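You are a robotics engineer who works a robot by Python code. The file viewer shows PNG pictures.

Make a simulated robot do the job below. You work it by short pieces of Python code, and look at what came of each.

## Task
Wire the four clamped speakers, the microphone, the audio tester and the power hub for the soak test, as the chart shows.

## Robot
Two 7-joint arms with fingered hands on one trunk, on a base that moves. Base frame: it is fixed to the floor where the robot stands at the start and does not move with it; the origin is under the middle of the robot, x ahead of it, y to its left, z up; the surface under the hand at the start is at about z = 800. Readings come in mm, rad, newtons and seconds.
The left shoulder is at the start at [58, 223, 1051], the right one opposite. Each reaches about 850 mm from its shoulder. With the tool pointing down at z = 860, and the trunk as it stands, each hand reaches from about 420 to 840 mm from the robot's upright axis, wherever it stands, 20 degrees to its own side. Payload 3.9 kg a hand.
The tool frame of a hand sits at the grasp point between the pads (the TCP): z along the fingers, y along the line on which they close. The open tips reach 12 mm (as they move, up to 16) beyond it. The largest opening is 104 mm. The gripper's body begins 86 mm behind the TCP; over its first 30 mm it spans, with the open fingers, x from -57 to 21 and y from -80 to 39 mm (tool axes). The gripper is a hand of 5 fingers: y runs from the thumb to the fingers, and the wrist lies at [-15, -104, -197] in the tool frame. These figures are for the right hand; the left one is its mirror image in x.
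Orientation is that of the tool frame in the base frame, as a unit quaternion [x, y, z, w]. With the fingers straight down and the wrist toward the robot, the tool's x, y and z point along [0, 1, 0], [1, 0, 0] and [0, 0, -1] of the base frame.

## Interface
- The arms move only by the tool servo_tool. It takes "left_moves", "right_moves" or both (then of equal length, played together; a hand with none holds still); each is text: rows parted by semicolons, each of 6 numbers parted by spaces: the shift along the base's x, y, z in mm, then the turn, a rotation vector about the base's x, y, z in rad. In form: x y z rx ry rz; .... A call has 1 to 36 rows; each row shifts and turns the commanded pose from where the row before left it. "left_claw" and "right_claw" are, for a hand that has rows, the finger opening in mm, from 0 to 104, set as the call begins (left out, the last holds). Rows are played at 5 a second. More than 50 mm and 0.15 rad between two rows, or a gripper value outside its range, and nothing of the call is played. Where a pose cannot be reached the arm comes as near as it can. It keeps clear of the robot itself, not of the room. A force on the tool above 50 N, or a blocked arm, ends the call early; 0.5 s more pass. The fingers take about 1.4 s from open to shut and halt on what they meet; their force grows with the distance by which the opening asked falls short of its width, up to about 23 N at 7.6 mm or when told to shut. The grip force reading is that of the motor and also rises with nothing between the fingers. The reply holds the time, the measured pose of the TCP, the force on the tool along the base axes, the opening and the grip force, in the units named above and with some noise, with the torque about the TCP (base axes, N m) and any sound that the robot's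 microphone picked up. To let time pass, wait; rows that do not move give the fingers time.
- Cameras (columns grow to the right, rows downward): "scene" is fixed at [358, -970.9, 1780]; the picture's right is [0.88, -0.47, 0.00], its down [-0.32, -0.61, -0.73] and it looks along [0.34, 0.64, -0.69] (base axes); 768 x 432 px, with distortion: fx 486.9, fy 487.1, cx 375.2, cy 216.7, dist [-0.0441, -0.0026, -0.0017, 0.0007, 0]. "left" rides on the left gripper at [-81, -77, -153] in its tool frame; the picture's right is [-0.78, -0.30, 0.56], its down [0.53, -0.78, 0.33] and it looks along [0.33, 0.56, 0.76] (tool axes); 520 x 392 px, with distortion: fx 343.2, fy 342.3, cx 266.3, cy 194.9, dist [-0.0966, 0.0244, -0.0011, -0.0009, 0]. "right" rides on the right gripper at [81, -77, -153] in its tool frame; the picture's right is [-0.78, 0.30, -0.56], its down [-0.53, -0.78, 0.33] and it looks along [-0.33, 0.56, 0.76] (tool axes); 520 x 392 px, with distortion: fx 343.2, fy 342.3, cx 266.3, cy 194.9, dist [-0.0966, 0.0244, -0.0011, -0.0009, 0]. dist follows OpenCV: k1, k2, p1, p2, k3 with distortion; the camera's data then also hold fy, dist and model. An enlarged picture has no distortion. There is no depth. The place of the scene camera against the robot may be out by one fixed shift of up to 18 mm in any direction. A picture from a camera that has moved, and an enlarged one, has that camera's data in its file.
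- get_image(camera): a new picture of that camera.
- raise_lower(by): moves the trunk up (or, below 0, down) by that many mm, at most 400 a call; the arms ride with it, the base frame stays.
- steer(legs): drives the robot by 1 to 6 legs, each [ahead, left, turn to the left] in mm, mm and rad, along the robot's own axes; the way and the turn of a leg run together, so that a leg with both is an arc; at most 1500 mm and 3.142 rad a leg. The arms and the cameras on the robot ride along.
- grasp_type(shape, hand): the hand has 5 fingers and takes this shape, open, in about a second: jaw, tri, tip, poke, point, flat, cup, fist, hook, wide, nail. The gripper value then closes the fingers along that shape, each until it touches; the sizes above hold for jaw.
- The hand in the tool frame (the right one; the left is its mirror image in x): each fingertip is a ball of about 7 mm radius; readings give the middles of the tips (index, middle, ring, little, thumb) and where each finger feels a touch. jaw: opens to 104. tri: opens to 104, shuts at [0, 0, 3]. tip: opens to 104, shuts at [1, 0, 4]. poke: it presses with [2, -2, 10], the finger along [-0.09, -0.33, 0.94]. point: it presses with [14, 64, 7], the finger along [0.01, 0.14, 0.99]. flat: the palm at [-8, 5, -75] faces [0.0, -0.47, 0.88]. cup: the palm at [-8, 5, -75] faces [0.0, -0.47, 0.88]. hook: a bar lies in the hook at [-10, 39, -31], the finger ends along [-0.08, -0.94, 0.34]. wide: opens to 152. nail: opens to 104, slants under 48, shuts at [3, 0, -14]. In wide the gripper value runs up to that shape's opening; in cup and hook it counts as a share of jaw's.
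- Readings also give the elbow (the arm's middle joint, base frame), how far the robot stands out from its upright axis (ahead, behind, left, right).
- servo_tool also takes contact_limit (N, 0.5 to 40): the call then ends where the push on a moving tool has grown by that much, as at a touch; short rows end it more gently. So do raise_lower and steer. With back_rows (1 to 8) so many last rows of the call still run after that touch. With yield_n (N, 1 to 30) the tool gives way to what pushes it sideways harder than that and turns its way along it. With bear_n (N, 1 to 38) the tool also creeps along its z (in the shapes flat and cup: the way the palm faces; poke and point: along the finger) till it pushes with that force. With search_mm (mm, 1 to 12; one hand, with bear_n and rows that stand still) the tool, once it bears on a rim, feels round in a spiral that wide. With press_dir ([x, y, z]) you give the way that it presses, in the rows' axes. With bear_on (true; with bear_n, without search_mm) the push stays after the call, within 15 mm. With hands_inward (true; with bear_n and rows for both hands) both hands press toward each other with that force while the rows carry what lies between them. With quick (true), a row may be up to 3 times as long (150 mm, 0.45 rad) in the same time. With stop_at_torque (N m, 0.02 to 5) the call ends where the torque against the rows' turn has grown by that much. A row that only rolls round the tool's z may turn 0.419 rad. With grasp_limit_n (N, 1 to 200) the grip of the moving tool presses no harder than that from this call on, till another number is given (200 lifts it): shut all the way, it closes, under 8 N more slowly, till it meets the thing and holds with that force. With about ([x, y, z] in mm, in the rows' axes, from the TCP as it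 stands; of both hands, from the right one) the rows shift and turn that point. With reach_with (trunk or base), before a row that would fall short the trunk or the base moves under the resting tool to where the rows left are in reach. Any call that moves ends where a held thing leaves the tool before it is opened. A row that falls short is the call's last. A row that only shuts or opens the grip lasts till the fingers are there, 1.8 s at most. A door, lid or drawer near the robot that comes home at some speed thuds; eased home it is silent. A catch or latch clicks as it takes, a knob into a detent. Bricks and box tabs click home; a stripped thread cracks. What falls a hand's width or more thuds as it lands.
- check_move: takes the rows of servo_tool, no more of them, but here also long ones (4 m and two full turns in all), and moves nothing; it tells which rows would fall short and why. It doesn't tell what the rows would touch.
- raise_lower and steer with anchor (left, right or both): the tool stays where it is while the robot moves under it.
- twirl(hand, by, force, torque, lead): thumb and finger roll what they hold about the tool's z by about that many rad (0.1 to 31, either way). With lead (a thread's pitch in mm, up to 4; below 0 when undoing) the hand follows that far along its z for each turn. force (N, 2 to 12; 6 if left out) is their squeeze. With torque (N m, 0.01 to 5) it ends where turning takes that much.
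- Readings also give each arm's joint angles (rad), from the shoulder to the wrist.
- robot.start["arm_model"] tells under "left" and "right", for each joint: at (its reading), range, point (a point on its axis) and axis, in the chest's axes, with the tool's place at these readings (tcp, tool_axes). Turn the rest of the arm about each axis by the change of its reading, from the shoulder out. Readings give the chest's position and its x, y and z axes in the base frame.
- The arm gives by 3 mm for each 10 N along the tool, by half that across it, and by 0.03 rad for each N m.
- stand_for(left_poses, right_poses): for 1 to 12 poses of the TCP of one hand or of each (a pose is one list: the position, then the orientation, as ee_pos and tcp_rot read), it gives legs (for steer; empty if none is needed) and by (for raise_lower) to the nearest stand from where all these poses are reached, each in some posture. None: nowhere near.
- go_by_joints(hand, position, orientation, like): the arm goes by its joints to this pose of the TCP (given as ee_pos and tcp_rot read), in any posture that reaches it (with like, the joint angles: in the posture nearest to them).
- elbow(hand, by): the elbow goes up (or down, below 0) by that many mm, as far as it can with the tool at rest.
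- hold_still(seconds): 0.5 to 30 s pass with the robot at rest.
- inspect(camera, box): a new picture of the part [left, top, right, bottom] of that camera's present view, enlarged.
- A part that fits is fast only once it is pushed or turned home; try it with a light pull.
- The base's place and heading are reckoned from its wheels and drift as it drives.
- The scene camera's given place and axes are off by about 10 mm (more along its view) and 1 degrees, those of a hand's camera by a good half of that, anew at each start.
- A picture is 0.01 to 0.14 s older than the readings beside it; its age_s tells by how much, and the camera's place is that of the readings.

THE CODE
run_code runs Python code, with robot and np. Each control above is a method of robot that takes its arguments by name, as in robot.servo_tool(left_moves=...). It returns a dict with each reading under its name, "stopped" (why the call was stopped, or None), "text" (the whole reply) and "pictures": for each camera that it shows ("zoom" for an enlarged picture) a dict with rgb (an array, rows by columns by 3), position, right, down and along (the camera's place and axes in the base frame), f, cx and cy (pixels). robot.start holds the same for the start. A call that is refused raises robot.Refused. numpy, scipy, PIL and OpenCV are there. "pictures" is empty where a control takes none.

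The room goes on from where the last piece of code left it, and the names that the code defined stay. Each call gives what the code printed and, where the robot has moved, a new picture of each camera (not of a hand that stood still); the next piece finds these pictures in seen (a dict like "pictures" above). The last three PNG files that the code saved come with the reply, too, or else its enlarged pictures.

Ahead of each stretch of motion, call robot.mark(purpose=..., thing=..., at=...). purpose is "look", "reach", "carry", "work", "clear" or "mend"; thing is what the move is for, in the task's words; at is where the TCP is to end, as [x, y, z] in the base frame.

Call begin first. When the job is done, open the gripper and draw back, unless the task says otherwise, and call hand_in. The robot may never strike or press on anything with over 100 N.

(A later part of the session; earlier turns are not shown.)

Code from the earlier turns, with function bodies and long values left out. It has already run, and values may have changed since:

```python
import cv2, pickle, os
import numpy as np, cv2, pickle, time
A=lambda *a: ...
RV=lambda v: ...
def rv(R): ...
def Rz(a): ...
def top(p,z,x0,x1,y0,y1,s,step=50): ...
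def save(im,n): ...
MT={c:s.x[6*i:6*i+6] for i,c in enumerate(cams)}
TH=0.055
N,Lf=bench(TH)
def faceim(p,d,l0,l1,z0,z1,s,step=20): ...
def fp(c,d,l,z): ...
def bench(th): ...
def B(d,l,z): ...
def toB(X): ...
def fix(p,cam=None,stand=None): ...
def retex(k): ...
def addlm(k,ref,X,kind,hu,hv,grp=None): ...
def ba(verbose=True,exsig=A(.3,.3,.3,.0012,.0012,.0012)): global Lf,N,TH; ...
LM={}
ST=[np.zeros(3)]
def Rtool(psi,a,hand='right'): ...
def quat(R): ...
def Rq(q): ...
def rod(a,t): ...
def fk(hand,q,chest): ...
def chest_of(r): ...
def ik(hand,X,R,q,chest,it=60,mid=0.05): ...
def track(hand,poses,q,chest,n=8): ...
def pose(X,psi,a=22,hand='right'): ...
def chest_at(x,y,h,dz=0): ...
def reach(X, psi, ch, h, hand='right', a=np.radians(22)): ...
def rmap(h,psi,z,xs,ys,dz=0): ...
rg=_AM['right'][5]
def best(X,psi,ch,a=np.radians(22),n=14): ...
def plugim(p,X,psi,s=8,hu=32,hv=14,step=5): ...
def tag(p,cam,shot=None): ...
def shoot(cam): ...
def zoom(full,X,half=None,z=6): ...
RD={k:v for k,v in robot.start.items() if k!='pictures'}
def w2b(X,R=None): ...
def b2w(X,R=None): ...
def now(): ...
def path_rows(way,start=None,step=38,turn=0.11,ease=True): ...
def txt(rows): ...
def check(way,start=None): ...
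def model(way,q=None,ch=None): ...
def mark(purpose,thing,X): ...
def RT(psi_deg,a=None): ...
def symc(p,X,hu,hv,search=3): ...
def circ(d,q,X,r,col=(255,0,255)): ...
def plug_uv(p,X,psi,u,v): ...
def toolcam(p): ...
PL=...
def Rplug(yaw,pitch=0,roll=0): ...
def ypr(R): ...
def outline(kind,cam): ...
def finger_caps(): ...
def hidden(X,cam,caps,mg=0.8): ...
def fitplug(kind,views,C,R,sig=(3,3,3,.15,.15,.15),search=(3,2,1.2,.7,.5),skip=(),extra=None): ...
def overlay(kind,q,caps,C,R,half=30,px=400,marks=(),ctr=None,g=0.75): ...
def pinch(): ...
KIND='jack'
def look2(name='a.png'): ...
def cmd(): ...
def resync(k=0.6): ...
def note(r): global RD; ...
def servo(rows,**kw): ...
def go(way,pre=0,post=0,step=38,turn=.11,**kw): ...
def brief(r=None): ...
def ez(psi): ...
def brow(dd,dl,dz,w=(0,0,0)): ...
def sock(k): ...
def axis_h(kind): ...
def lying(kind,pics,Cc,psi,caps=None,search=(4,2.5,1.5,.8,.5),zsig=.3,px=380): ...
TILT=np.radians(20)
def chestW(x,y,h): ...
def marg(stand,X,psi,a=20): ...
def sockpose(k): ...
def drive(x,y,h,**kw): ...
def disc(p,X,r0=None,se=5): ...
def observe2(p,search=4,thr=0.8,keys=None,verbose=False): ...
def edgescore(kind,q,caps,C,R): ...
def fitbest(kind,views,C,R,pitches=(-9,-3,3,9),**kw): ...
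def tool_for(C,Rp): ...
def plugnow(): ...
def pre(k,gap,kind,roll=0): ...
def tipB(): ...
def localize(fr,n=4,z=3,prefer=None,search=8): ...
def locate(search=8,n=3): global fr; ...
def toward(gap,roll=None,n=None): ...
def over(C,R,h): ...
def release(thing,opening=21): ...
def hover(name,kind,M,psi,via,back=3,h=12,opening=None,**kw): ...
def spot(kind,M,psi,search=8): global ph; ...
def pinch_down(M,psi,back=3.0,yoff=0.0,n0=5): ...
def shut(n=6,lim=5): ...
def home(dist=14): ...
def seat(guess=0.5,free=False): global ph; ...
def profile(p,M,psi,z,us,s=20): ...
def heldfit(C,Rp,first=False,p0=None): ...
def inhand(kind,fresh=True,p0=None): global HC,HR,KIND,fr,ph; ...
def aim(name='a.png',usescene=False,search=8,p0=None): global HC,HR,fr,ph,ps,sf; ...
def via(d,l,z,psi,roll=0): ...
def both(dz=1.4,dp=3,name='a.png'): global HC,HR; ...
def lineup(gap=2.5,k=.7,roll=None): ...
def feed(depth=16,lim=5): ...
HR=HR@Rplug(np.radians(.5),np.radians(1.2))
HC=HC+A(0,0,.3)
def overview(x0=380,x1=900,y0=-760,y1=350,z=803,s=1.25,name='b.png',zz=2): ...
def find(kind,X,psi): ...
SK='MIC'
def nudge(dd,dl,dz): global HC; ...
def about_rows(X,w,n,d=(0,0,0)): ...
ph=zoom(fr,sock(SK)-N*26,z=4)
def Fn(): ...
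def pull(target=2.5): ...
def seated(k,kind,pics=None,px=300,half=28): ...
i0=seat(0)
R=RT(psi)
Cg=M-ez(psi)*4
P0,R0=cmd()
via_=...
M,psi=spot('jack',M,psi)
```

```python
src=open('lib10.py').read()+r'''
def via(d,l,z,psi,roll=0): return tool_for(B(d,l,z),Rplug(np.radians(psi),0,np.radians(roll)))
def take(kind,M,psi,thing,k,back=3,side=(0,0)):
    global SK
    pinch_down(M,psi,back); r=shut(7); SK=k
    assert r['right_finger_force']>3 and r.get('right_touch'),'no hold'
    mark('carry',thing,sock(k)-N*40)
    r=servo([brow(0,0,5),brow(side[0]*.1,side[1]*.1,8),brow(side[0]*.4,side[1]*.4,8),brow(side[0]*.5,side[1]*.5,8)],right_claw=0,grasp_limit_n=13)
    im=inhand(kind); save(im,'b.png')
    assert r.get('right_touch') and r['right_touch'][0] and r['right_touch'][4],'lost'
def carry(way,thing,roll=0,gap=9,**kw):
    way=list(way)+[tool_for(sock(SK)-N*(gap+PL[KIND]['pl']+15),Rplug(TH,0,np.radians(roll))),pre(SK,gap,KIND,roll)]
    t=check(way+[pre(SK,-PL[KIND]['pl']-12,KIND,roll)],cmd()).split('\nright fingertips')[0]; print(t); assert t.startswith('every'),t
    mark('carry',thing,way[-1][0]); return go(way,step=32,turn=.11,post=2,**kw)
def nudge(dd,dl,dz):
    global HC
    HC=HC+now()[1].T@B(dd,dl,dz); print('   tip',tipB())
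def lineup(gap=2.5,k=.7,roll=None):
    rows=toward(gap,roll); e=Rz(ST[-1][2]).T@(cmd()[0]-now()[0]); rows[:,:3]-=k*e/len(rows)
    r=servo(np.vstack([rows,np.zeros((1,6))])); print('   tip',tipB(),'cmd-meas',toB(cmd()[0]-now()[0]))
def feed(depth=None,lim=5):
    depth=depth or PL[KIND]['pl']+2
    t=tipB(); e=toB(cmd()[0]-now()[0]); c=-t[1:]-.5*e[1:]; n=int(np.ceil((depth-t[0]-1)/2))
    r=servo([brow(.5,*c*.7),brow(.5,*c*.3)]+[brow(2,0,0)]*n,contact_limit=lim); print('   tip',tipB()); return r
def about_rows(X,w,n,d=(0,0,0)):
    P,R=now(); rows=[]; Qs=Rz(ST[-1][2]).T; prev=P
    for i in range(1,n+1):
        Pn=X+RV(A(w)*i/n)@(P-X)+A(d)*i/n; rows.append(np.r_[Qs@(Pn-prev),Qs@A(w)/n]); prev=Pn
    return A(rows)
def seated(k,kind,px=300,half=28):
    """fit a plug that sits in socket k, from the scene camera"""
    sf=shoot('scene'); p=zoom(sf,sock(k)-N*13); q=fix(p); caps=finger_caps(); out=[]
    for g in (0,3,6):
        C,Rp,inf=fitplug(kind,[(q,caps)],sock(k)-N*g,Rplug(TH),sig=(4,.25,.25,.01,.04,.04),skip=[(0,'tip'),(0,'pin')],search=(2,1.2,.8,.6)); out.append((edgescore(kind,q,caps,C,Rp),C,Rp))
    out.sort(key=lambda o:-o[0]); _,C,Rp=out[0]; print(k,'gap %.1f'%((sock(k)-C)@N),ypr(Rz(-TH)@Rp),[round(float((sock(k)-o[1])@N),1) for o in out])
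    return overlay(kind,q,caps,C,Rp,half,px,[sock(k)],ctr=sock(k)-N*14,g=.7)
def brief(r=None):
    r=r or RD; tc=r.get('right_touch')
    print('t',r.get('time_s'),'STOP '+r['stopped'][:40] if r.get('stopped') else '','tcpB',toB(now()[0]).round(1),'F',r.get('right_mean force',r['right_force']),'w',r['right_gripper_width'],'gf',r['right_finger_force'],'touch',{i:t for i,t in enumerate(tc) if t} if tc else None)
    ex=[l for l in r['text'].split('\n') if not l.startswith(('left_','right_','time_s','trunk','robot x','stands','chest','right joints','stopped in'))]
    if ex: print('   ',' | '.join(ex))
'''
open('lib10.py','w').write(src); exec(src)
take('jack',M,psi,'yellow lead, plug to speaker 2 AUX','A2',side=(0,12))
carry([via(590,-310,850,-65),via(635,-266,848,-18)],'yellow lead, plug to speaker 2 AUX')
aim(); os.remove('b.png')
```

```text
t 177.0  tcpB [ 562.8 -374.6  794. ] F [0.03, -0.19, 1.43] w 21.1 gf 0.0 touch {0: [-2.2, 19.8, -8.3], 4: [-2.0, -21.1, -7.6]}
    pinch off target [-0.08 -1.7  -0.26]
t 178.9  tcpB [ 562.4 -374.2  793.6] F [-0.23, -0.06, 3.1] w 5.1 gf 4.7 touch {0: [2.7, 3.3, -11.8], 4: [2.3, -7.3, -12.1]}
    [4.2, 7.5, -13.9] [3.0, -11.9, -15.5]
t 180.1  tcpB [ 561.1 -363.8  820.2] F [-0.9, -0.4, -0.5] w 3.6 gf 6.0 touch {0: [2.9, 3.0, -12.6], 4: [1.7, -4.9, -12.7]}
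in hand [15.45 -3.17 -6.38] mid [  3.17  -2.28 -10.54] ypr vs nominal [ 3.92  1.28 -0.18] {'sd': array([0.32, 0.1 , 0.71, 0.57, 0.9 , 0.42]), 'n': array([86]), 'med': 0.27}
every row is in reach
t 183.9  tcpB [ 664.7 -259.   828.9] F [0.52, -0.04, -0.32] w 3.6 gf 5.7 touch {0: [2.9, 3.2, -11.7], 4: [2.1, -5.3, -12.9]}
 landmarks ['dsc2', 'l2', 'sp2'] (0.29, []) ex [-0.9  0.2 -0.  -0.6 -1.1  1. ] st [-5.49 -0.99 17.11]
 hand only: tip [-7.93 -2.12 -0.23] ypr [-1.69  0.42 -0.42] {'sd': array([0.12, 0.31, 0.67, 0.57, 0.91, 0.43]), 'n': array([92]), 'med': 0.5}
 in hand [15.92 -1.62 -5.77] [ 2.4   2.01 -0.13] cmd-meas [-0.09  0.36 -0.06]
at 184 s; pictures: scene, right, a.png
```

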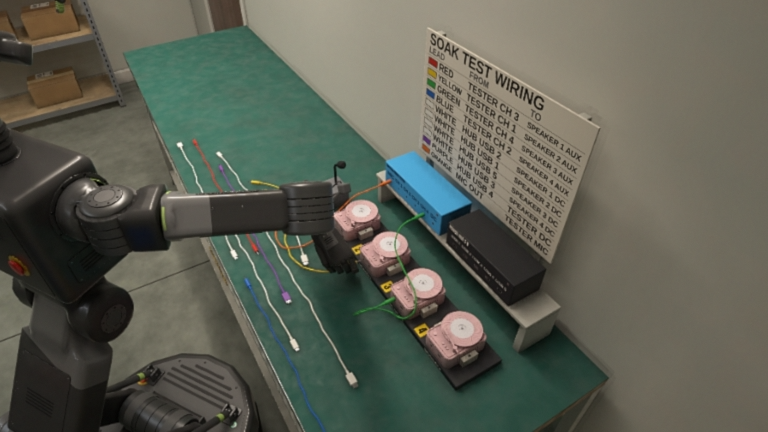

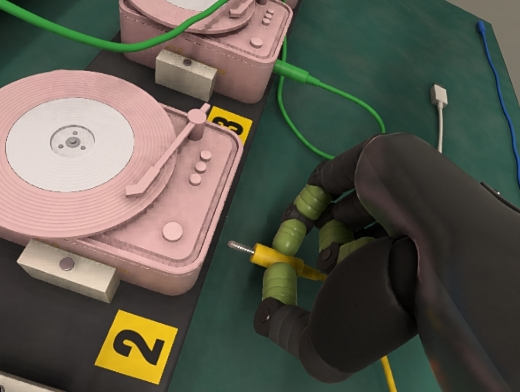

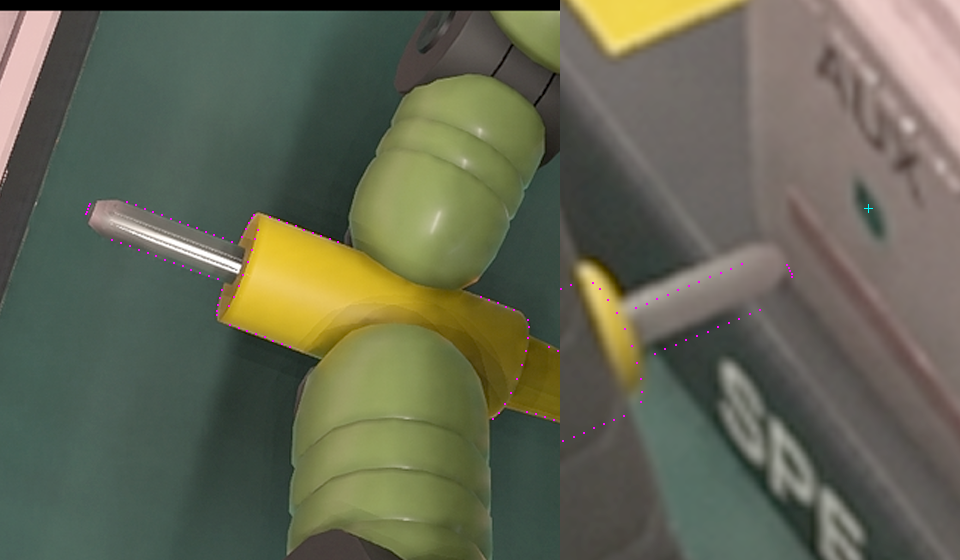

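```python
src=open('lib10.py').read()+r'''
def plugin(thing,roll=None,push=15.5):
    pl=PL[KIND]['pl']; mark('work',thing,pre(SK,-pl,KIND)[0])
    lineup(roll=roll); r=feed(); t=tipB()
    if t[0]<pl*.45: print('NOT IN'); save(seat(free=True),'a.png'); return False
    r=home(push-(t[0]-(pl-4.5) if t[0]>pl-2 else 0)); i0=seat(0); save(i0,'a.png')
    if 'snap' not in r['text']: print('no snap'); return False
    pull(); return True
'''
open('lib10.py','w').write(src); exec(src)
nudge(0,.3,.65); ok=plugin('yellow plug into speaker 2 AUX',roll=0)
```

```text
tip [-7.93 -1.82  0.42]
t 184.9  tcpB [ 670.6 -257.2  828.9] F [0.0, -0.3, 0.6] w 3.6 gf 5.6 touch {0: [3.3, 3.1, -11.9], 4: [2.3, -5.9, -12.7]}
   tip [-2.67  0.17  0.34] cmd-meas [ 0.1  -0.02 -0.25]
t 187.5 STOP stopped in row 11 (right hand): the forc tcpB [ 681.7 -256.8  829.1] F [-3.4, -0.1, -0.4] w 3.7 gf 12.3 touch {0: [4.9, 3.6, -10.8], 4: [4.7, -6.1, -10.8]}
   tip [8.34 0.49 0.54]
t 188.7  tcpB [ 690.7 -257.1  828.2] F [-15.8, -0.2, 0.0] w 2.9 gf 23.0 touch {0: [5.6, 2.9, -9.8], 4: [3.0, -6.0, -10.9]}
    heard: snap
    off the command by [-8.43 -0.59 -1.14] [-1.64  6.25 -2.28]
   tip [17.51  0.13 -0.54]
 landmarks ['dsc2', 'sp2'] (0.24, []) ex [ 0.6  1.6  0.4 -2.   0.9 -0.7] st [-6.   -0.99 17.27]
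 seat [-0.09 -0.    0.04] [ 0.06 -0.15  0.  ] [(3.21, -0.1), (3.2, -0.1)]
t 189.9  tcpB [ 688.1 -256.4  828.8] F [-4.75, -0.27, -1.51] w 2.9 gf 22.9 touch {0: [5.2, 3.0, -10.5], 4: [4.5, -5.2, -11.2]}
    off the command by [-2.48  0.89 -0.54] [-1.65  4.27 -2.28]
t 191.0  tcpB [ 687.2 -256.8  828.3] F [1.13, 1.16, -1.54] w 2.2 gf 22.5 touch {0: [5.1, 2.6, -10.4], 4: [5.1, -6.4, -11.1]}
t 191.9  tcpB [ 687.  -256.7  828.2] F [2.45, 1.07, -1.97] w 2.0 gf 23.2 touch {0: [4.3, 2.5, -10.2], 4: [4.9, -6.1, -11.5]}
   pull 2.5 N
at 192 s; pictures: scene, right, a.png
```

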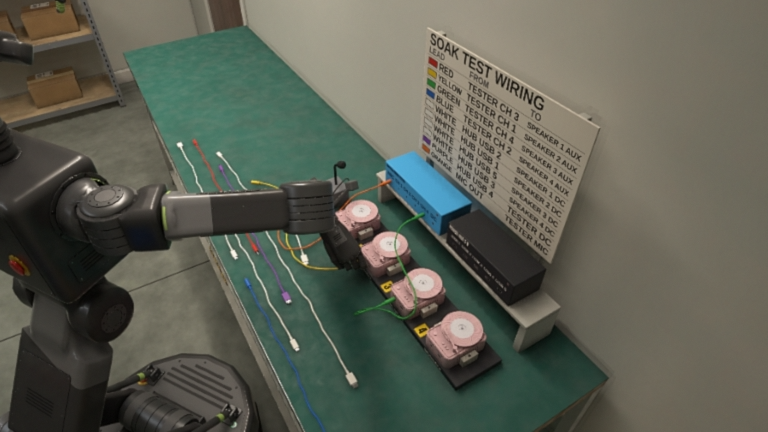

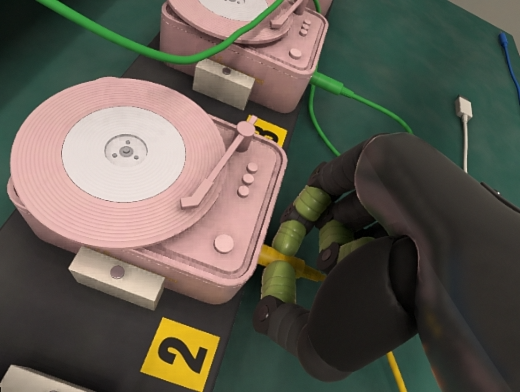

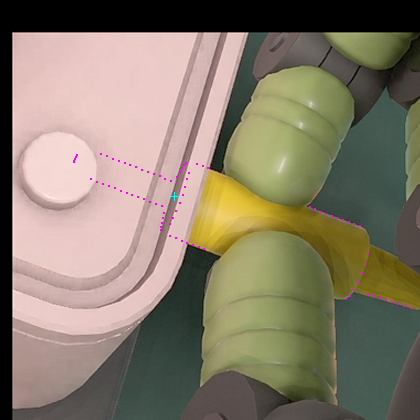

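```python
src=open('lib10.py').read()+r'''
def pull(target=2.6):
    """ease off by plain rows to a pull of about 'target' N"""
    d=max(1,(cmd()[0]-now()[0])@N)+3.6
    for it in range(3):
        n=max(1,int(np.ceil(d/3.5))); r=servo([brow(-d/n,0,0)]*n+[np.zeros(6)]*3); d=(Fn()+target)/2
        if Fn()<-target+1: break
    print('   pull %.1f N'%-Fn()); return r
'''
open('lib10.py','w').write(src); exec(src)
seat(0)
sf=shoot('scene'); p=zoom(sf,A(575,250,805)); top(fix(p),805,520,640,180,320,3,20).save('b.png')
```

```text
landmarks ['dsc2', 'l2', 'sp2'] (0.17, []) ex [-0.4 -0.  -0.6  0.1 -0.7 -0.7] st [-5.85 -0.9  17.33]
 seat [ 0.32  0.11 -0.01] [-1.03  0.37  0.  ] [(3.1, 0.3), (2.87, -2.4)]
at 192 s; pictures: b.png
```

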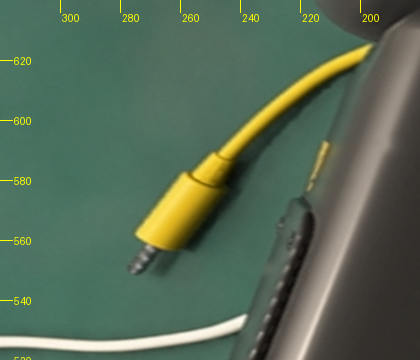

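```python
M,psi,im=find('jack',(569,260),143); P0,R0=cmd(); R=RT(psi)
via_=[(P0+B(-35,5,55),R0),(B(590,-60,915),RT(55)),(B(565,150,885),RT(115))]
way=via_+[(over(M,R,45),R),(over(M,R,0),R),(B(480,170,880),RT(80)),(B(480,-10,975),RT(15)),(B(650,-151,990),RT(3)),(sockpose('CH1')+N*14,RT(3,15))]
print(check(way,cmd())); o=model(way[2:])
save(im,'a.png')
```

```text
lying jack mid [569.97 260.   805.01] B [582.7  230.05 805.01] ypr [139.34  -1.02   0.01] {'sd': array([0.22, 0.46, 0.3 , 1.15, 0.99, 1.22]), 'n': array([111]), 'med': 0.69}
every row is in reach
right fingertips at the last pose, as now bent (base frame): [[877.0, -128.0, 935.0], [852.0, -120.0, 976.0], [834.0, -118.0, 978.0], [822.0, -118.0, 980.0], [875.0, -110.0, 936.0]]
   [556. 179. 885.] [ 1.37  0.64 -1.73  1.76 -2.52  0.99 -1.33] err 0.0 margin 0.35 elbow [ 552. -235. 1145.]
   [568. 262. 839.] [ 1.32  0.41 -1.75  1.24 -2.04  0.54 -2.13] err 0.0 margin 0.81 elbow [ 535. -162. 1124.]
   [568. 262. 794.] [ 1.25  0.36 -1.78  1.13 -2.05  0.46 -2.16] err 0.0 margin 0.76 elbow [ 525. -151. 1101.]
   [471. 195. 880.] [ 1.58  0.19 -2.05  1.79 -2.32  1.5  -0.39] err 0.0 margin 0.51 elbow [ 519.  -93. 1198.]
   [480.  15. 975.] [ 1.98  0.27 -2.18  2.   -1.42  1.7   0.51] err 0.0 margin 0.30 elbow [ 514. -128. 1320.]
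   [ 657. -117.  990.] [ 1.93  0.85 -2.16  1.85 -1.76  1.85  0.06] err 0.0 margin 0.15 elbow [ 547. -309. 1275.]
   [ 873. -106.  922.] [ 1.46  0.39 -1.85  0.29 -1.97  1.52 -0.9 ] err 0.0 margin 0.25 elbow [ 541. -151. 1164.]
at 192 s; pictures: scene, a.png
```

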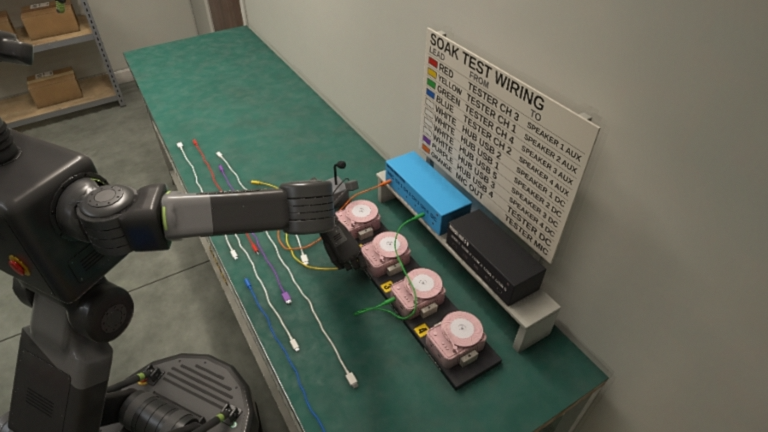

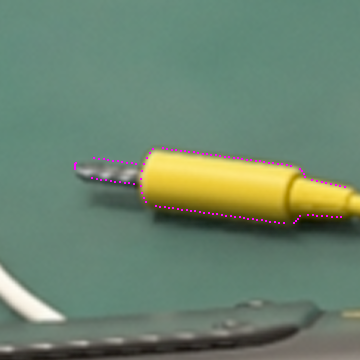

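```python
release('yellow plug in speaker 2 AUX')
hover('yellow lead, left plug','jack',M,psi,via_,opening=20)
M,psi=spot('jack',M,psi)
```

```text
t 193.2  tcpB [ 681.3 -259.8  846.7] F [0.5, -0.4, -0.7] w 20.2 gf 0.0 touch None
    off the command by [-2.11 -2.76 -0.64] [-1.65  2.3  -2.28]
t 199.5  tcpB [583.4 228.2 804.5] F [0.3, 0.0, 1.3] w 20.1 gf 0.1 touch None
 NO landmarks
lying jack mid [569.17 261.05 804.93] B [581.96 231.14 804.93] ypr [141.34  -0.97   0.  ] {'sd': array([0.12, 0.09, 0.28, 1.15, 0.79, 0.39]), 'n': array([114]), 'med': 0.28}
at 199 s; pictures: scene, right, a.png
```

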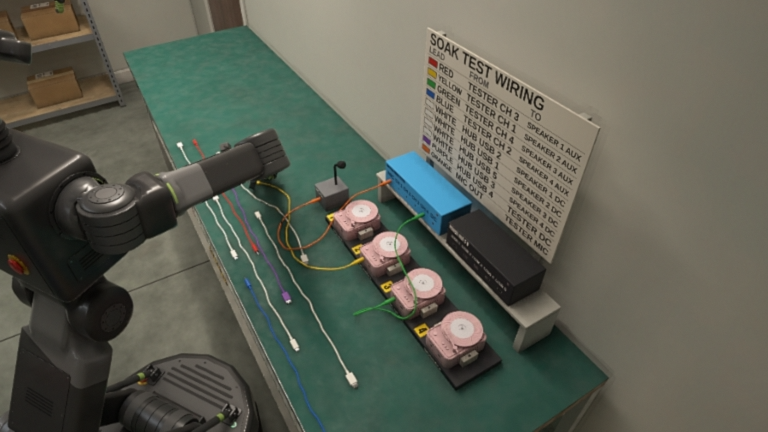

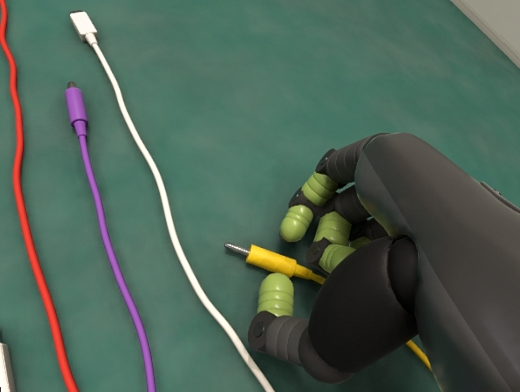

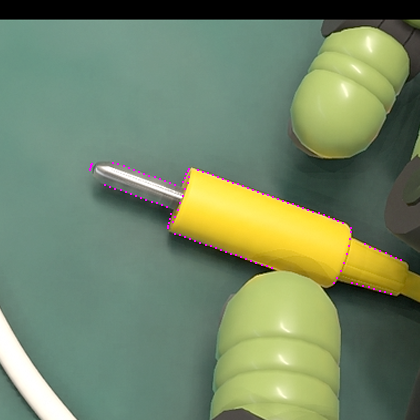

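```python
take('jack',M,psi,'yellow lead, plug to tester CH 1','CH1')
way=[via(490,175,860,100),via(445,95,880,50),via(470,-50,950,10),via(600,-165,1000,3),via(760,-160,960,3,12)]
t=check(way+[pre(SK,-26,'jack',14)],cmd()); print(t[:300]); assert t.startswith('every')
r=go(way[:3],step=36)
carry(way[3:],'yellow lead, plug to tester CH 1',roll=14)
aim(); os.remove('b.png')
```

```text
t 201.1  tcpB [582.1 231.7 793.7] F [-0.13, -0.04, 2.35] w 20.2 gf 0.2 touch {0: [-2.4, 19.3, -8.1], 4: [-2.2, -20.8, -8.1]}
    pinch off target [0.59 0.   0.3 ]
t 203.0  tcpB [583.3 232.8 793.5] F [0.1, -0.1, 2.72] w 5.1 gf 4.7 touch {0: [2.4, 5.1, -10.8], 4: [2.2, -7.2, -13.8]}
    [3.9, 7.1, -14.2] [3.4, -11.1, -15.2]
t 204.3  tcpB [581.9 232.7 820.4] F [-0.8, 0.4, -1.1] w 3.6 gf 6.2 touch {0: [3.7, 2.1, -12.1], 4: [3.6, -7.4, -12.5]}
in hand [14.01 -2.34 -6.64] mid [  1.8   -2.01 -11.09] ypr vs nominal [ 1.48 -0.03 -0.05] {'sd': array([0.25, 0.17, 0.62, 0.57, 0.92, 0.43]), 'n': array([87]), 'med': 0.55}
every row is in reach
right fingertips at the last pose, as now bent (base frame): [[882.0, -131.0, 926.0], [855.0, -132.0, 966.0], [837.0, -130.0, 967.0], [824.0, -128.0, 968.0], [880.0, -113.0, 933.0]]
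t 209.1  tcpB [457.4 -55.2 938.4] F [-0.2, 0.0, 0.6] w 3.0 gf 6.3 touch {0: [0.9, 1.7, -10.3], 4: [2.9, -7.5, -10.9]}
    off the command by [-1.92 -1.87 -0.56] [ 4.04 -2.51 -8.67]
every row is in reach
t 213.3  tcpB [ 838.2 -151.3  913.4] F [0.26, 0.13, 0.03] w 2.8 gf 5.9 touch {0: [2.1, 2.2, -10.4], 4: [2.0, -7.8, -11.1]}
 landmarks ['dsc3', 'l3'] (0.03, []) ex [ 0.2 -0.1 -0.1  0.2  0.6  0. ] st [-5.86 -0.91 17.32]
 hand only: tip [-8.67 -3.14 -4.12] ypr [-5.79  3.75 14.21] {'sd': array([0.1 , 0.13, 0.69, 0.58, 0.91, 0.44]), 'n': array([94]), 'med': 0.26}
 in hand [13.46 -0.55 -4.12] [-2.89  4.86  0.13] cmd-meas [-0.17  0.52  2.12]
at 213 s; pictures: scene, right, a.png
```

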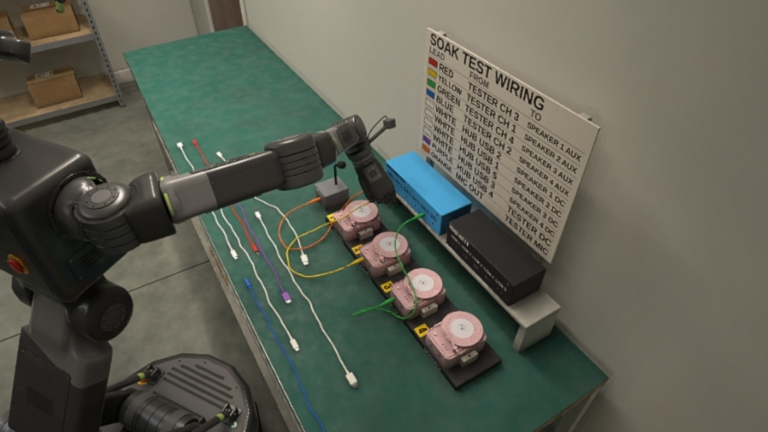

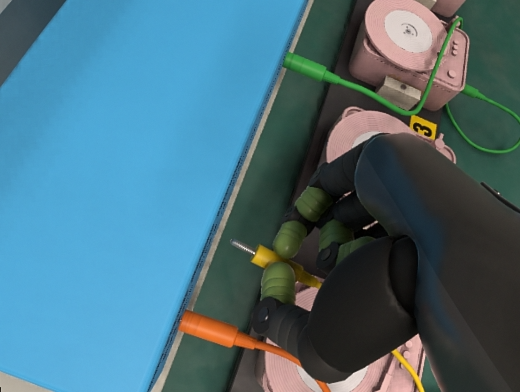

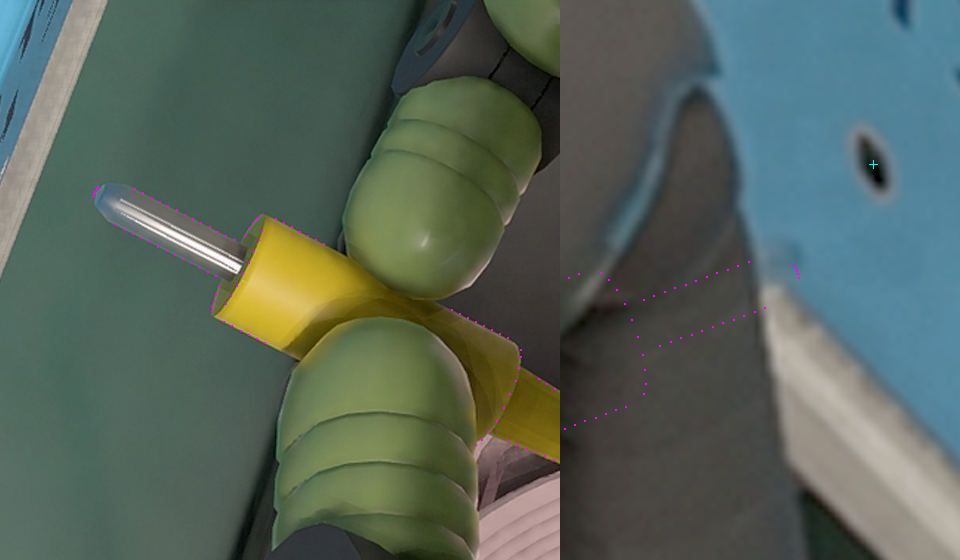

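```python
nudge(0,.25,1.15); ok=plugin('yellow plug into tester CH 1',roll=14)
```

```text
tip [-8.67 -2.89 -2.97]
t 214.2  tcpB [ 842.7 -151.8  917.7] F [-0.6, 0.0, 0.8] w 2.8 gf 5.8 touch {0: [1.4, 2.0, -10.4], 4: [1.9, -7.5, -10.9]}
   tip [-3.32 -0.74 -0.52] cmd-meas [0.83 0.92 0.98]
t 216.8 STOP stopped in row 10 (right hand): the forc tcpB [ 854.8 -150.9  918.3] F [1.3, -2.8, 0.9] w 2.8 gf 12.7 touch {0: [6.1, 2.4, -8.5], 4: [-0.6, -6.4, -7.7]}
   tip [8.78 0.08 0.17]
t 217.9  tcpB [ 863.1 -151.2  918.2] F [-15.7, -4.2, 1.0] w 1.8 gf 23.2 touch {0: [0.1, 1.0, -7.5], 4: [-1.7, -7.3, -8.5]}
    heard: snap
    off the command by [-6.41 -2.22  0.44] [ 0.11  6.16 -1.19]
   tip [17.13 -0.24 -0.09]
 landmarks ['dsc3'] (0.04, []) ex [-0.   0.2  0.1 -0.6 -0.2  0.3] st [-5.84 -0.87 17.3 ]
 seat [ 0.25 -0.08  0.04] [ 0.06 -0.15  0.  ] [(2.59, 0.2), (2.17, -4.8)]
t 219.2  tcpB [ 861.  -151.3  918.1] F [3.75, -0.61, 0.85] w 1.7 gf 23.0 touch {0: [1.3, 2.0, -8.5], 4: [-0.3, -7.2, -8.4]}
    off the command by [ 1.57 -2.07  0.34] [ 1.45 -0.47  4.19]
   pull 3.7 N
at 219 s; pictures: scene, right, a.png
```

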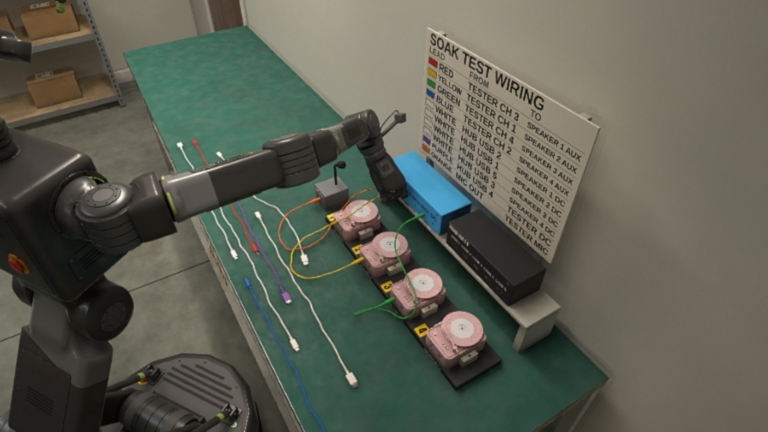

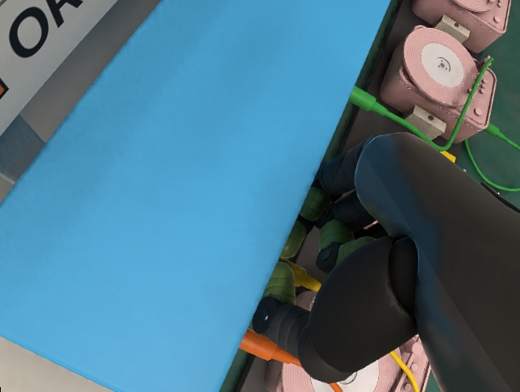

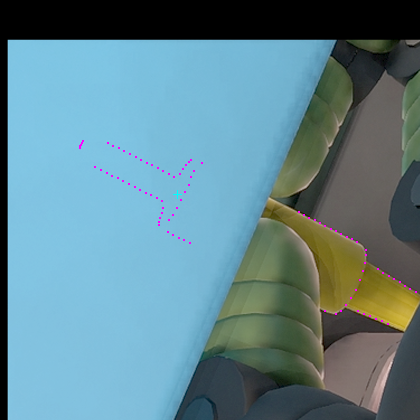

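```python
seat(0); overview(380,800,-600,650,s=1.1,zz=2.2)
pickle.dump(dict(MT=MT,ST=ST,TH=TH,X={k:L['X'] for k,L in LM.items()}),open('cal.pkl','wb'))
```

```text
landmarks ['dsc3'] (0.01, []) ex [-0.  -0.  -0.   0.1  0.  -0. ] st [-5.85 -0.88 17.3 ]
 seat [ 0.5  -0.04  0.04] [-1.2   0.04  0.  ] [(2.43, 0.5), (1.99, -2.2)]
at 219 s; pictures: b.png
```

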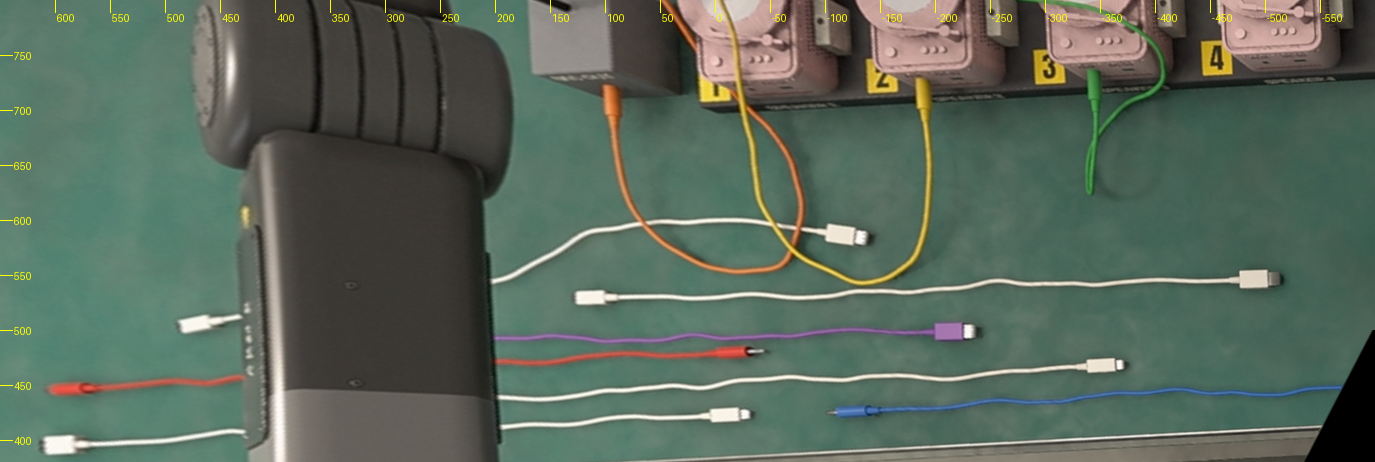

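```python
M,psi,im=find('C',(530,109),91); P0,R0=cmd(); R=RT(psi)
via_=[(P0+B(-45,-8,55),R0),(B(690,-130,985),RT(20)),(B(545,20,930),RT(70))]
way=via_+[(over(M,R,45),R),(over(M,R,-2),R),(B(570,30,950),RT(50)),(B(600,-200,1030),RT(10)),(B(620,-437,950),RT(3)),(sockpose('D3')+N*10,RT(3))]
t=check(way,cmd()); print(t[:400]); assert t.startswith('every')
release('yellow plug in tester CH 1')
hover('white lead, USB-C plug','C',M,psi,via_)
M,psi=spot('C',M,psi)
```

```text
lying C mid [529.84 109.25 803.45] B [534.79  81.6  803.45] ypr [90.38 -0.8  -1.32] {'sd': array([0.17, 0.42, 0.3 , 1.05, 0.87, 0.49]), 'n': array([109]), 'med': 0.74}
every row is in reach
right fingertips at the last pose, as now bent (base frame): [[711.0, -421.0, 849.0], [684.0, -413.0, 888.0], [665.0, -411.0, 889.0], [652.0, -410.0, 888.0], [709.0, -402.0, 850.0]]
t 220.5  tcpB [ 856.9 -151.3  935.5] F [0.0, -0.3, -0.9] w 20.7 gf 0.0 touch None
t 225.1  tcpB [536.4  80.2 806.9] F [-0.2, 0.8, 0.4] w 21.0 gf 0.0 touch None
 landmarks ['l1', 'micT'] (0.23, []) ex [ 0.1  0.  -0.1 -0.  -0.2  0.8] st [-5.85 -0.95 17.32]
lying C mid [529.6  109.49 803.12] B [534.57  81.87 803.12] ypr [91.62  0.26 -0.62] {'sd': array([0.14, 0.09, 0.28, 1.12, 1.04, 0.48]), 'n': array([88]), 'med': 0.71}
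at 225 s; pictures: scene, right, a.png
```

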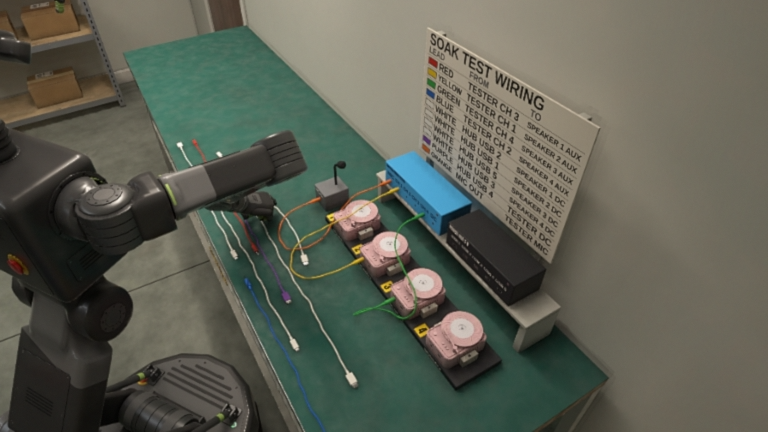

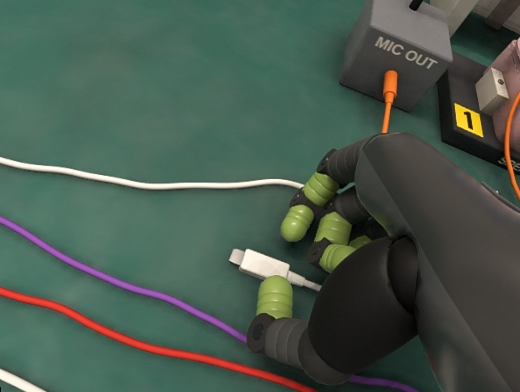

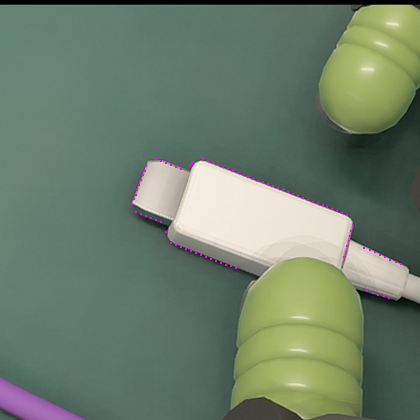

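```python
take('C',M,psi,'white lead, USB-C plug to speaker 3 DC','D3',back=4)
```

```text
t 226.9  tcpB [535.   77.7 794.1] F [0.0, -0.22, 2.28] w 22.7 gf 0.0 touch {4: [-1.4, -21.2, -7.7]}
    pinch off target [-2.42  0.06 -1.22]
t 228.8  tcpB [534.9  77.5 794.3] F [-0.81, -0.46, 2.99] w 6.8 gf 5.4 touch {0: [1.0, 5.5, -9.6], 4: [1.5, -7.6, -12.4]}
    [4.2, 8.7, -13.2] [2.4, -13.4, -15.2]
t 230.1  tcpB [534.9  78.7 822. ] F [0.6, -0.5, 0.3] w 6.1 gf 6.1 touch {0: [1.5, 4.2, -10.3], 4: [1.7, -8.4, -11.5]}
in hand [19.64 -2.57 -2.37] mid [ 7.56 -2.53 -7.18] ypr vs nominal [ 0.17 -1.71 15.64] {'sd': array([0.48, 0.1 , 1.05, 2.33, 1.89, 1.58]), 'n': array([76]), 'med': 0.64}
at 230 s; pictures: scene, right, b.png
```

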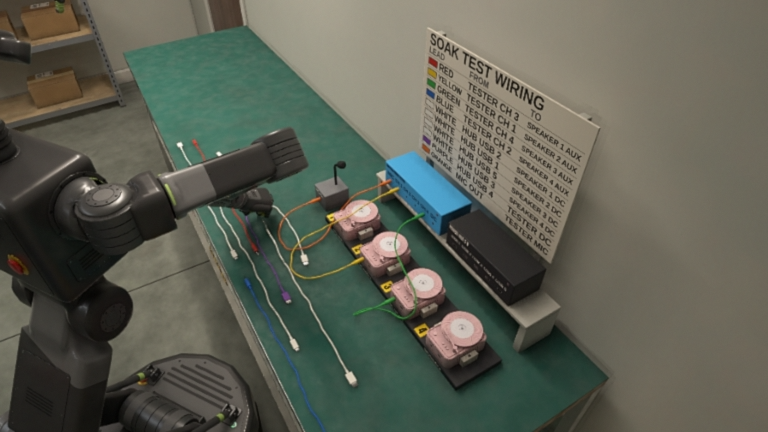

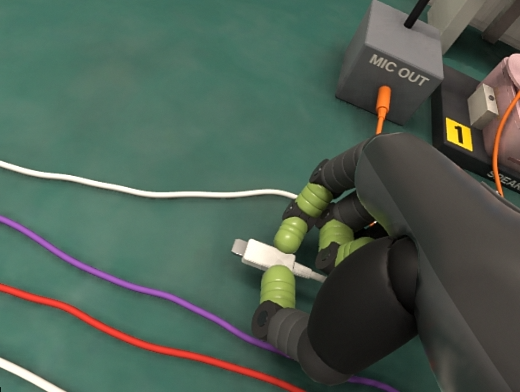

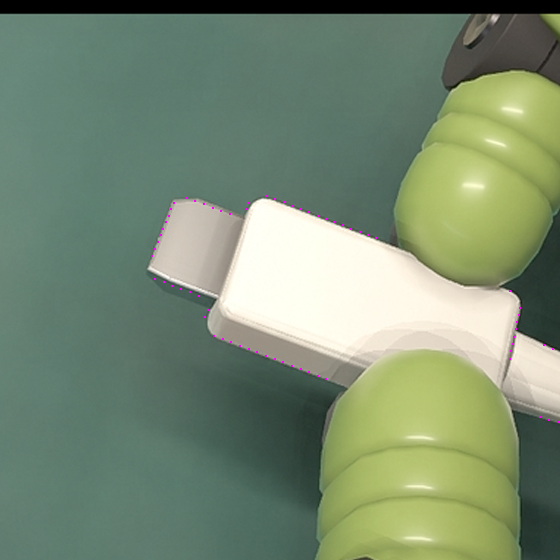

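```python
src=open('lib6.py').read()
src=src.replace("""        hull(-26,0,m['w'],m['h'],'body',0.9); n0=len(P)
""","""        hull(-26,0,m['w'],m['h'],'body',1.0)
        sy=np.sign(cam[1])
        if abs(cam[1])/D>.15:
            for _ in range(2): seg((-24,sy*(m['w']-.3),m['h']-.3),(-2,sy*(m['w']-.3),m['h']-.3),'edge')
""").replace("            if k=='body': keep","            if k=='edge': keep.append(True)\n            elif k=='body': keep")
open('lib6.py','w').write(src); exec(src)
P,R=now(); C,Rp=plugnow(); ims=[]
for r0 in (0,8,16):
    C1,R1,inf=heldfit(C,Rp@RV([np.radians(r0-ypr(Rtool(0,TILT)@HR)[2]),0,0])); print(R.T@(C1-P),ypr(Rtool(0,TILT)@R.T@R1),inf,edgescore('C',fix(ph),finger_caps(),C1,R1))
    ims.append(overlay('C',fix(ph),finger_caps(),C1,R1,14,450,ctr=C1-R1[:,0]*4,g=1.5))
save(np.hstack(ims),'a.png')
```

```text
[19.41 -2.58 -1.93] [ 1.15 -0.66 -5.  ] {'sd': array([0.44, 0.11, 0.97, 0.82, 3.38, 1.19]), 'n': array([100]), 'med': 0.47} 5.851372241973877
[19.42 -2.6  -1.96] [ 1.17 -0.64 -4.82] {'sd': array([0.44, 0.11, 0.97, 0.82, 3.36, 1.2 ]), 'n': array([100]), 'med': 0.5} 5.844877243041992
[19.22 -2.29 -1.28] [ 0.94 -1.17 -4.85] {'sd': array([0.4 , 0.11, 0.89, 0.82, 3.38, 1.2 ]), 'n': array([100]), 'med': 0.36} 5.892826557159424
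at 230 s; pictures: a.png
```

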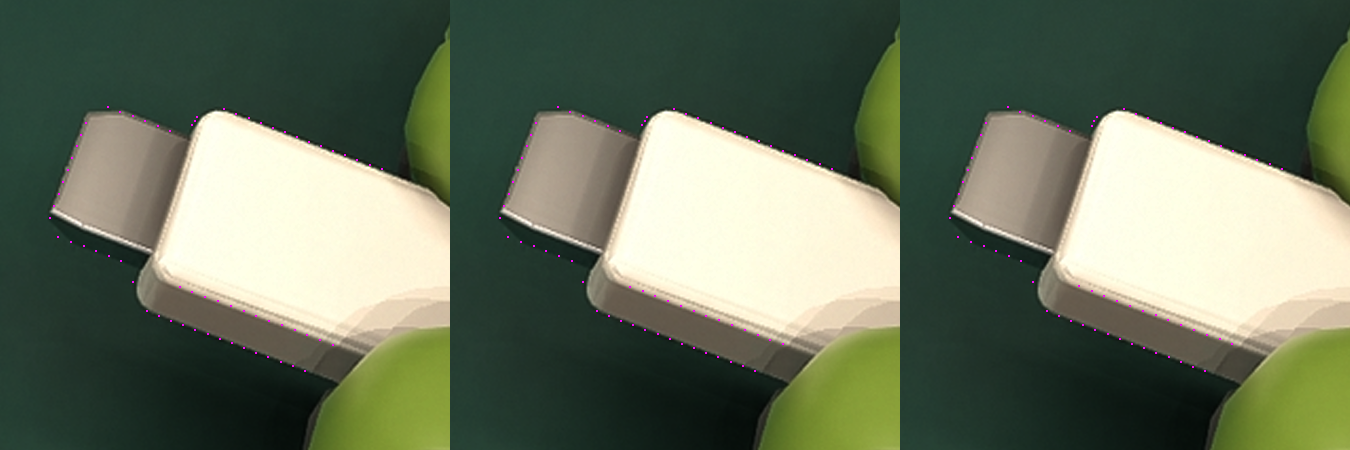

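```python
HC=A(19.4,-2.5,-2.2); HR=Rtool(0,TILT).T@Rplug(np.radians(1),0,np.radians(-2))
r=go([via(565,55,930,55),via(600,-130,1040,12),via(615,-380,1030,3)],step=38)
carry([via(640,-440,930,3),via(662,-439,852,3)],'white lead, USB-C plug to speaker 3 DC',gap=9)
aim()
```

```text
t 235.0  tcpB [ 595.7 -303.4 1026.3] F [-0.3, -0.2, -0.8] w 5.7 gf 6.1 touch {0: [2.1, 4.4, -10.3], 4: [2.5, -8.3, -12.4]}
    right hand out of reach, approached as far as the arm can: row 18 (row 18: joint 3, 6 at its end (1 is at the shoulder); short by 14.0 mm and 0.0 rad)
right hand would fall short: row 1 (row 1: joint 3, 6 at its end (1 is at the shoulder); short by 164.0 mm and 0.035 rad; another posture of the arm reaches the last pose; with reach_with the robot looks for a place from which the rows are in reach)
Traceback (most recent call last):
  File "code107", line 4, in <module>
    carry([via(640,-440,930,3),via(662,-439,852,3)],'white lead, USB-C plug to speaker 3 DC',gap=9)
    ~~~~~^^^^^^^^^^^^^^^^^^^^^^^^^^^^^^^^^^^^^^^^^^^^^^^^^^^^^^^^^^^^^^^^^^^^^^^^^^^^^^^^^^^^^^^^^^
AssertionError: right hand would fall short: row 1 (row 1: joint 3, 6 at its end (1 is at the shoulder); short by 164.0 mm and 0.035 rad; another posture of the arm reaches the last pose; with reach_with the robot looks for a place from which the rows are in reach)
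at 235 s; pictures: scene, right
```

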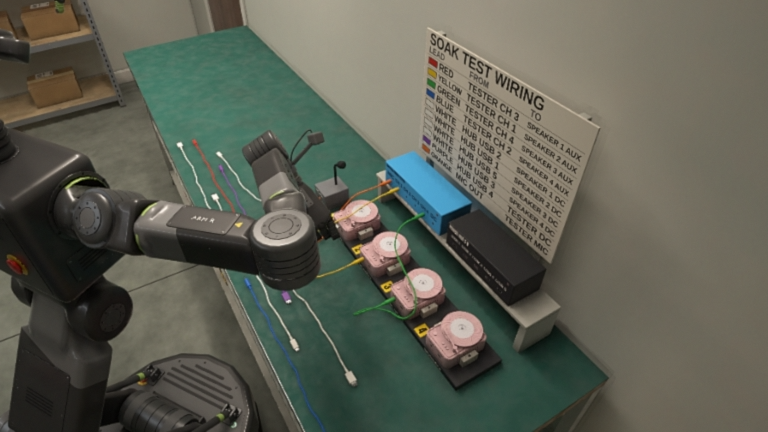

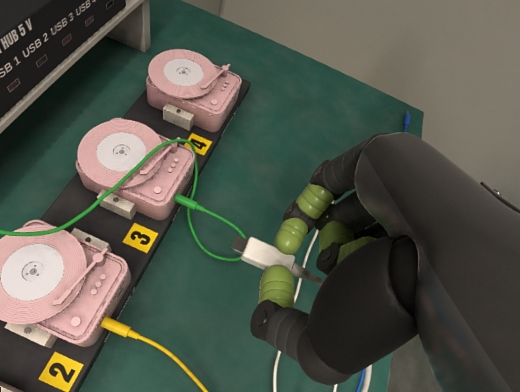

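```python
print(RD['right_joint angles'],RD['right_elbow'],toB(now()[0]))
q0=A(RD['right_joint angles']); ch=chest_of(RD); Pb,Rb=A(RD['right_ee_pos']),Rq(RD['right_tcp_rot'])
# sweep the elbow's swivel at this pose
for sg in (1,-1):
    q=q0.copy(); out=[]
    for i in range(40):
        p_,Rc,ps_,ax=fk('right',q,ch); J=np.vstack([np.cross(ax,p_-ps_).T/300,ax.T]); n_=np.linalg.svd(J)[2][-1]
        n_*=np.sign(n_@prev) if i else sg; prev=n_; q=q+.1*n_
        p_,Rc,ps_,ax=fk('right',q,ch); q=q+np.linalg.pinv(np.vstack([np.cross(ax,p_-ps_).T/300,ax.T]))@np.r_[(Pb-p_)/300,rv(Rb@Rc.T)]
        if i%5==4: print(sg,q,round(float(np.minimum(q-rg[:,0],rg[:,1]-q).min()),2),ps_[3].round())
for w in ([via(630,-320,950,3)],[via(680,-330,1000,3)],[via(620,-330,950,20),via(640,-440,900,15),via(662,-439,852,3)]):
    print(check(w,cmd()).split('\nright fingertips')[0][:200])
save(np.zeros((8,8,3),np.uint8),'a.png')
```

```text
[2.438, 1.463, -2.475, 2.281, -1.988, 2.012, -0.175] [456.6, -485.1, 1237.3] [ 595.7  -303.42 1026.3 ]
1 [ 2.1   1.49 -2.11  2.27 -2.02  2.05 -0.2 ] -0.05 [ 457. -484. 1225.]
1 [ 1.75  1.5  -1.75  2.27 -2.04  2.08 -0.22] -0.07 [ 457. -485. 1216.]
1 [ 1.41  1.5  -1.39  2.27 -2.05  2.1  -0.23] -0.09 [ 457. -485. 1208.]
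1 [ 1.06  1.49 -1.04  2.27 -2.07  2.13 -0.25] -0.12 [ 457. -485. 1200.]
1 [ 0.72  1.46 -0.67  2.27 -2.1   2.17 -0.27] -0.16 [ 456. -484. 1187.]
1 [ 0.42  1.38 -0.32  2.27 -2.18  2.25 -0.34] -0.24 [ 455. -480. 1158.]
1 [ 0.28  1.18 -0.07  2.27 -2.4   2.42 -0.54] -0.41 [ 451. -460. 1096.]
1 [ 0.27  0.98  0.04  2.27 -2.71  2.54 -0.83] -0.53 [ 444. -428. 1042.]
-1 [ 2.75  1.37 -2.83  2.27 -1.94  1.91 -0.14] -0.27 [ 456. -479. 1268.]
-1 [ 2.88  1.13 -3.1   2.27 -1.82  1.66 -0.06] -0.54 [ 451. -453. 1342.]
-1 [ 2.86  0.82 -3.26  2.27 -1.7   1.33  0.01] -0.69 [ 440. -392. 1419.]
-1 [ 2.79  0.51 -3.39  2.27 -1.58  0.99  0.03] -0.83 [ 423. -308. 1470.]
-1 [ 2.68  0.21 -3.53  2.27 -1.43  0.66  0.  ] -0.96 [ 404. -214. 1488.]
-1 [ 2.56 -0.03 -3.67  2.27 -1.2   0.38 -0.14] -1.1 [ 388. -131. 1475.]
-1 [ 2.48 -0.16 -3.76  2.27 -0.86  0.24 -0.43] -1.2 [ 379.  -87. 1456.]
-1 [ 2.43 -0.22 -3.82  2.27 -0.51  0.18 -0.76] -1.25 [ 374.  -66. 1443.]
every row is in reach
every row is in reach
every row is in reach
at 235 s; pictures: scene, a.png
```

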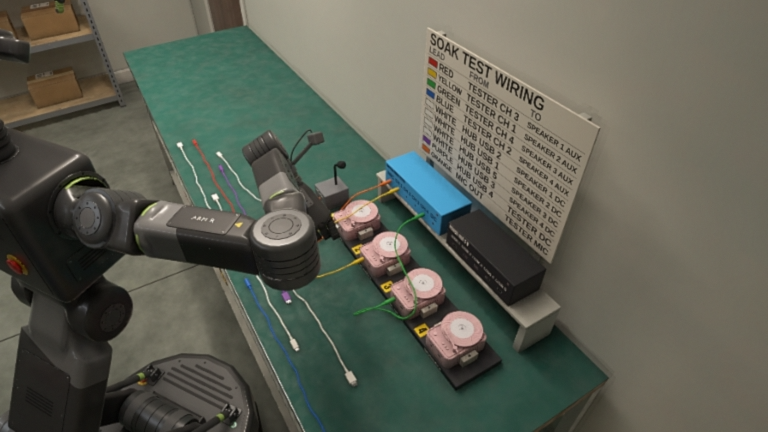

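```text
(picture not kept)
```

```python
src=open('lib10.py').read()+r'''
def go(way,pre=0,post=0,step=38,turn=.11,**kw):
    rows=np.vstack([np.zeros((pre,6)),path_rows(way,start=cmd(),step=step,turn=turn),np.zeros((post,6))])
    assert len(rows)<=36,len(rows)
    t=robot.check_move(right_moves=txt(rows))['text'].split('\nright fingertips')[0]; assert t.startswith('every'),t
    return servo(rows,**kw)
'''
open('lib10.py','w').write(src); exec(src)
carry([via(625,-325,950,15),via(640,-432,895,10),via(662,-439,852,3)],'white lead, USB-C plug to speaker 3 DC',gap=9)
aim(); print(RD['right_joint angles'])
```

```text
every row is in reach
t 237.6  tcpB [ 667.8 -437.1  831.9] F [0.23, -0.13, -0.2] w 5.7 gf 5.7 touch {0: [1.9, 3.6, -9.9], 4: [2.3, -8.0, -11.6]}
 landmarks ['dsc3', 'dsc4', 'k3', 'l4'] (0.21, []) ex [-0.1  0.3 -0.  -1.4  0.6  0.9] st [-5.72 -0.71 17.04]
 hand only: tip [-8.11 -1.19  0.24] ypr [-2.7  -2.76 -3.58] {'sd': array([0.09, 0.34, 0.84, 0.79, 3.29, 1.12]), 'n': array([104]), 'med': 0.31}
 in hand [19.71 -0.34 -2.09] [-1.89 -2.53 -5.71] cmd-meas [-0.57 -1.21 -0.7 ]
[1.642, 1.545, -2.29, 1.782, -2.356, 1.333, -0.255]
at 238 s; pictures: scene, right, a.png
```

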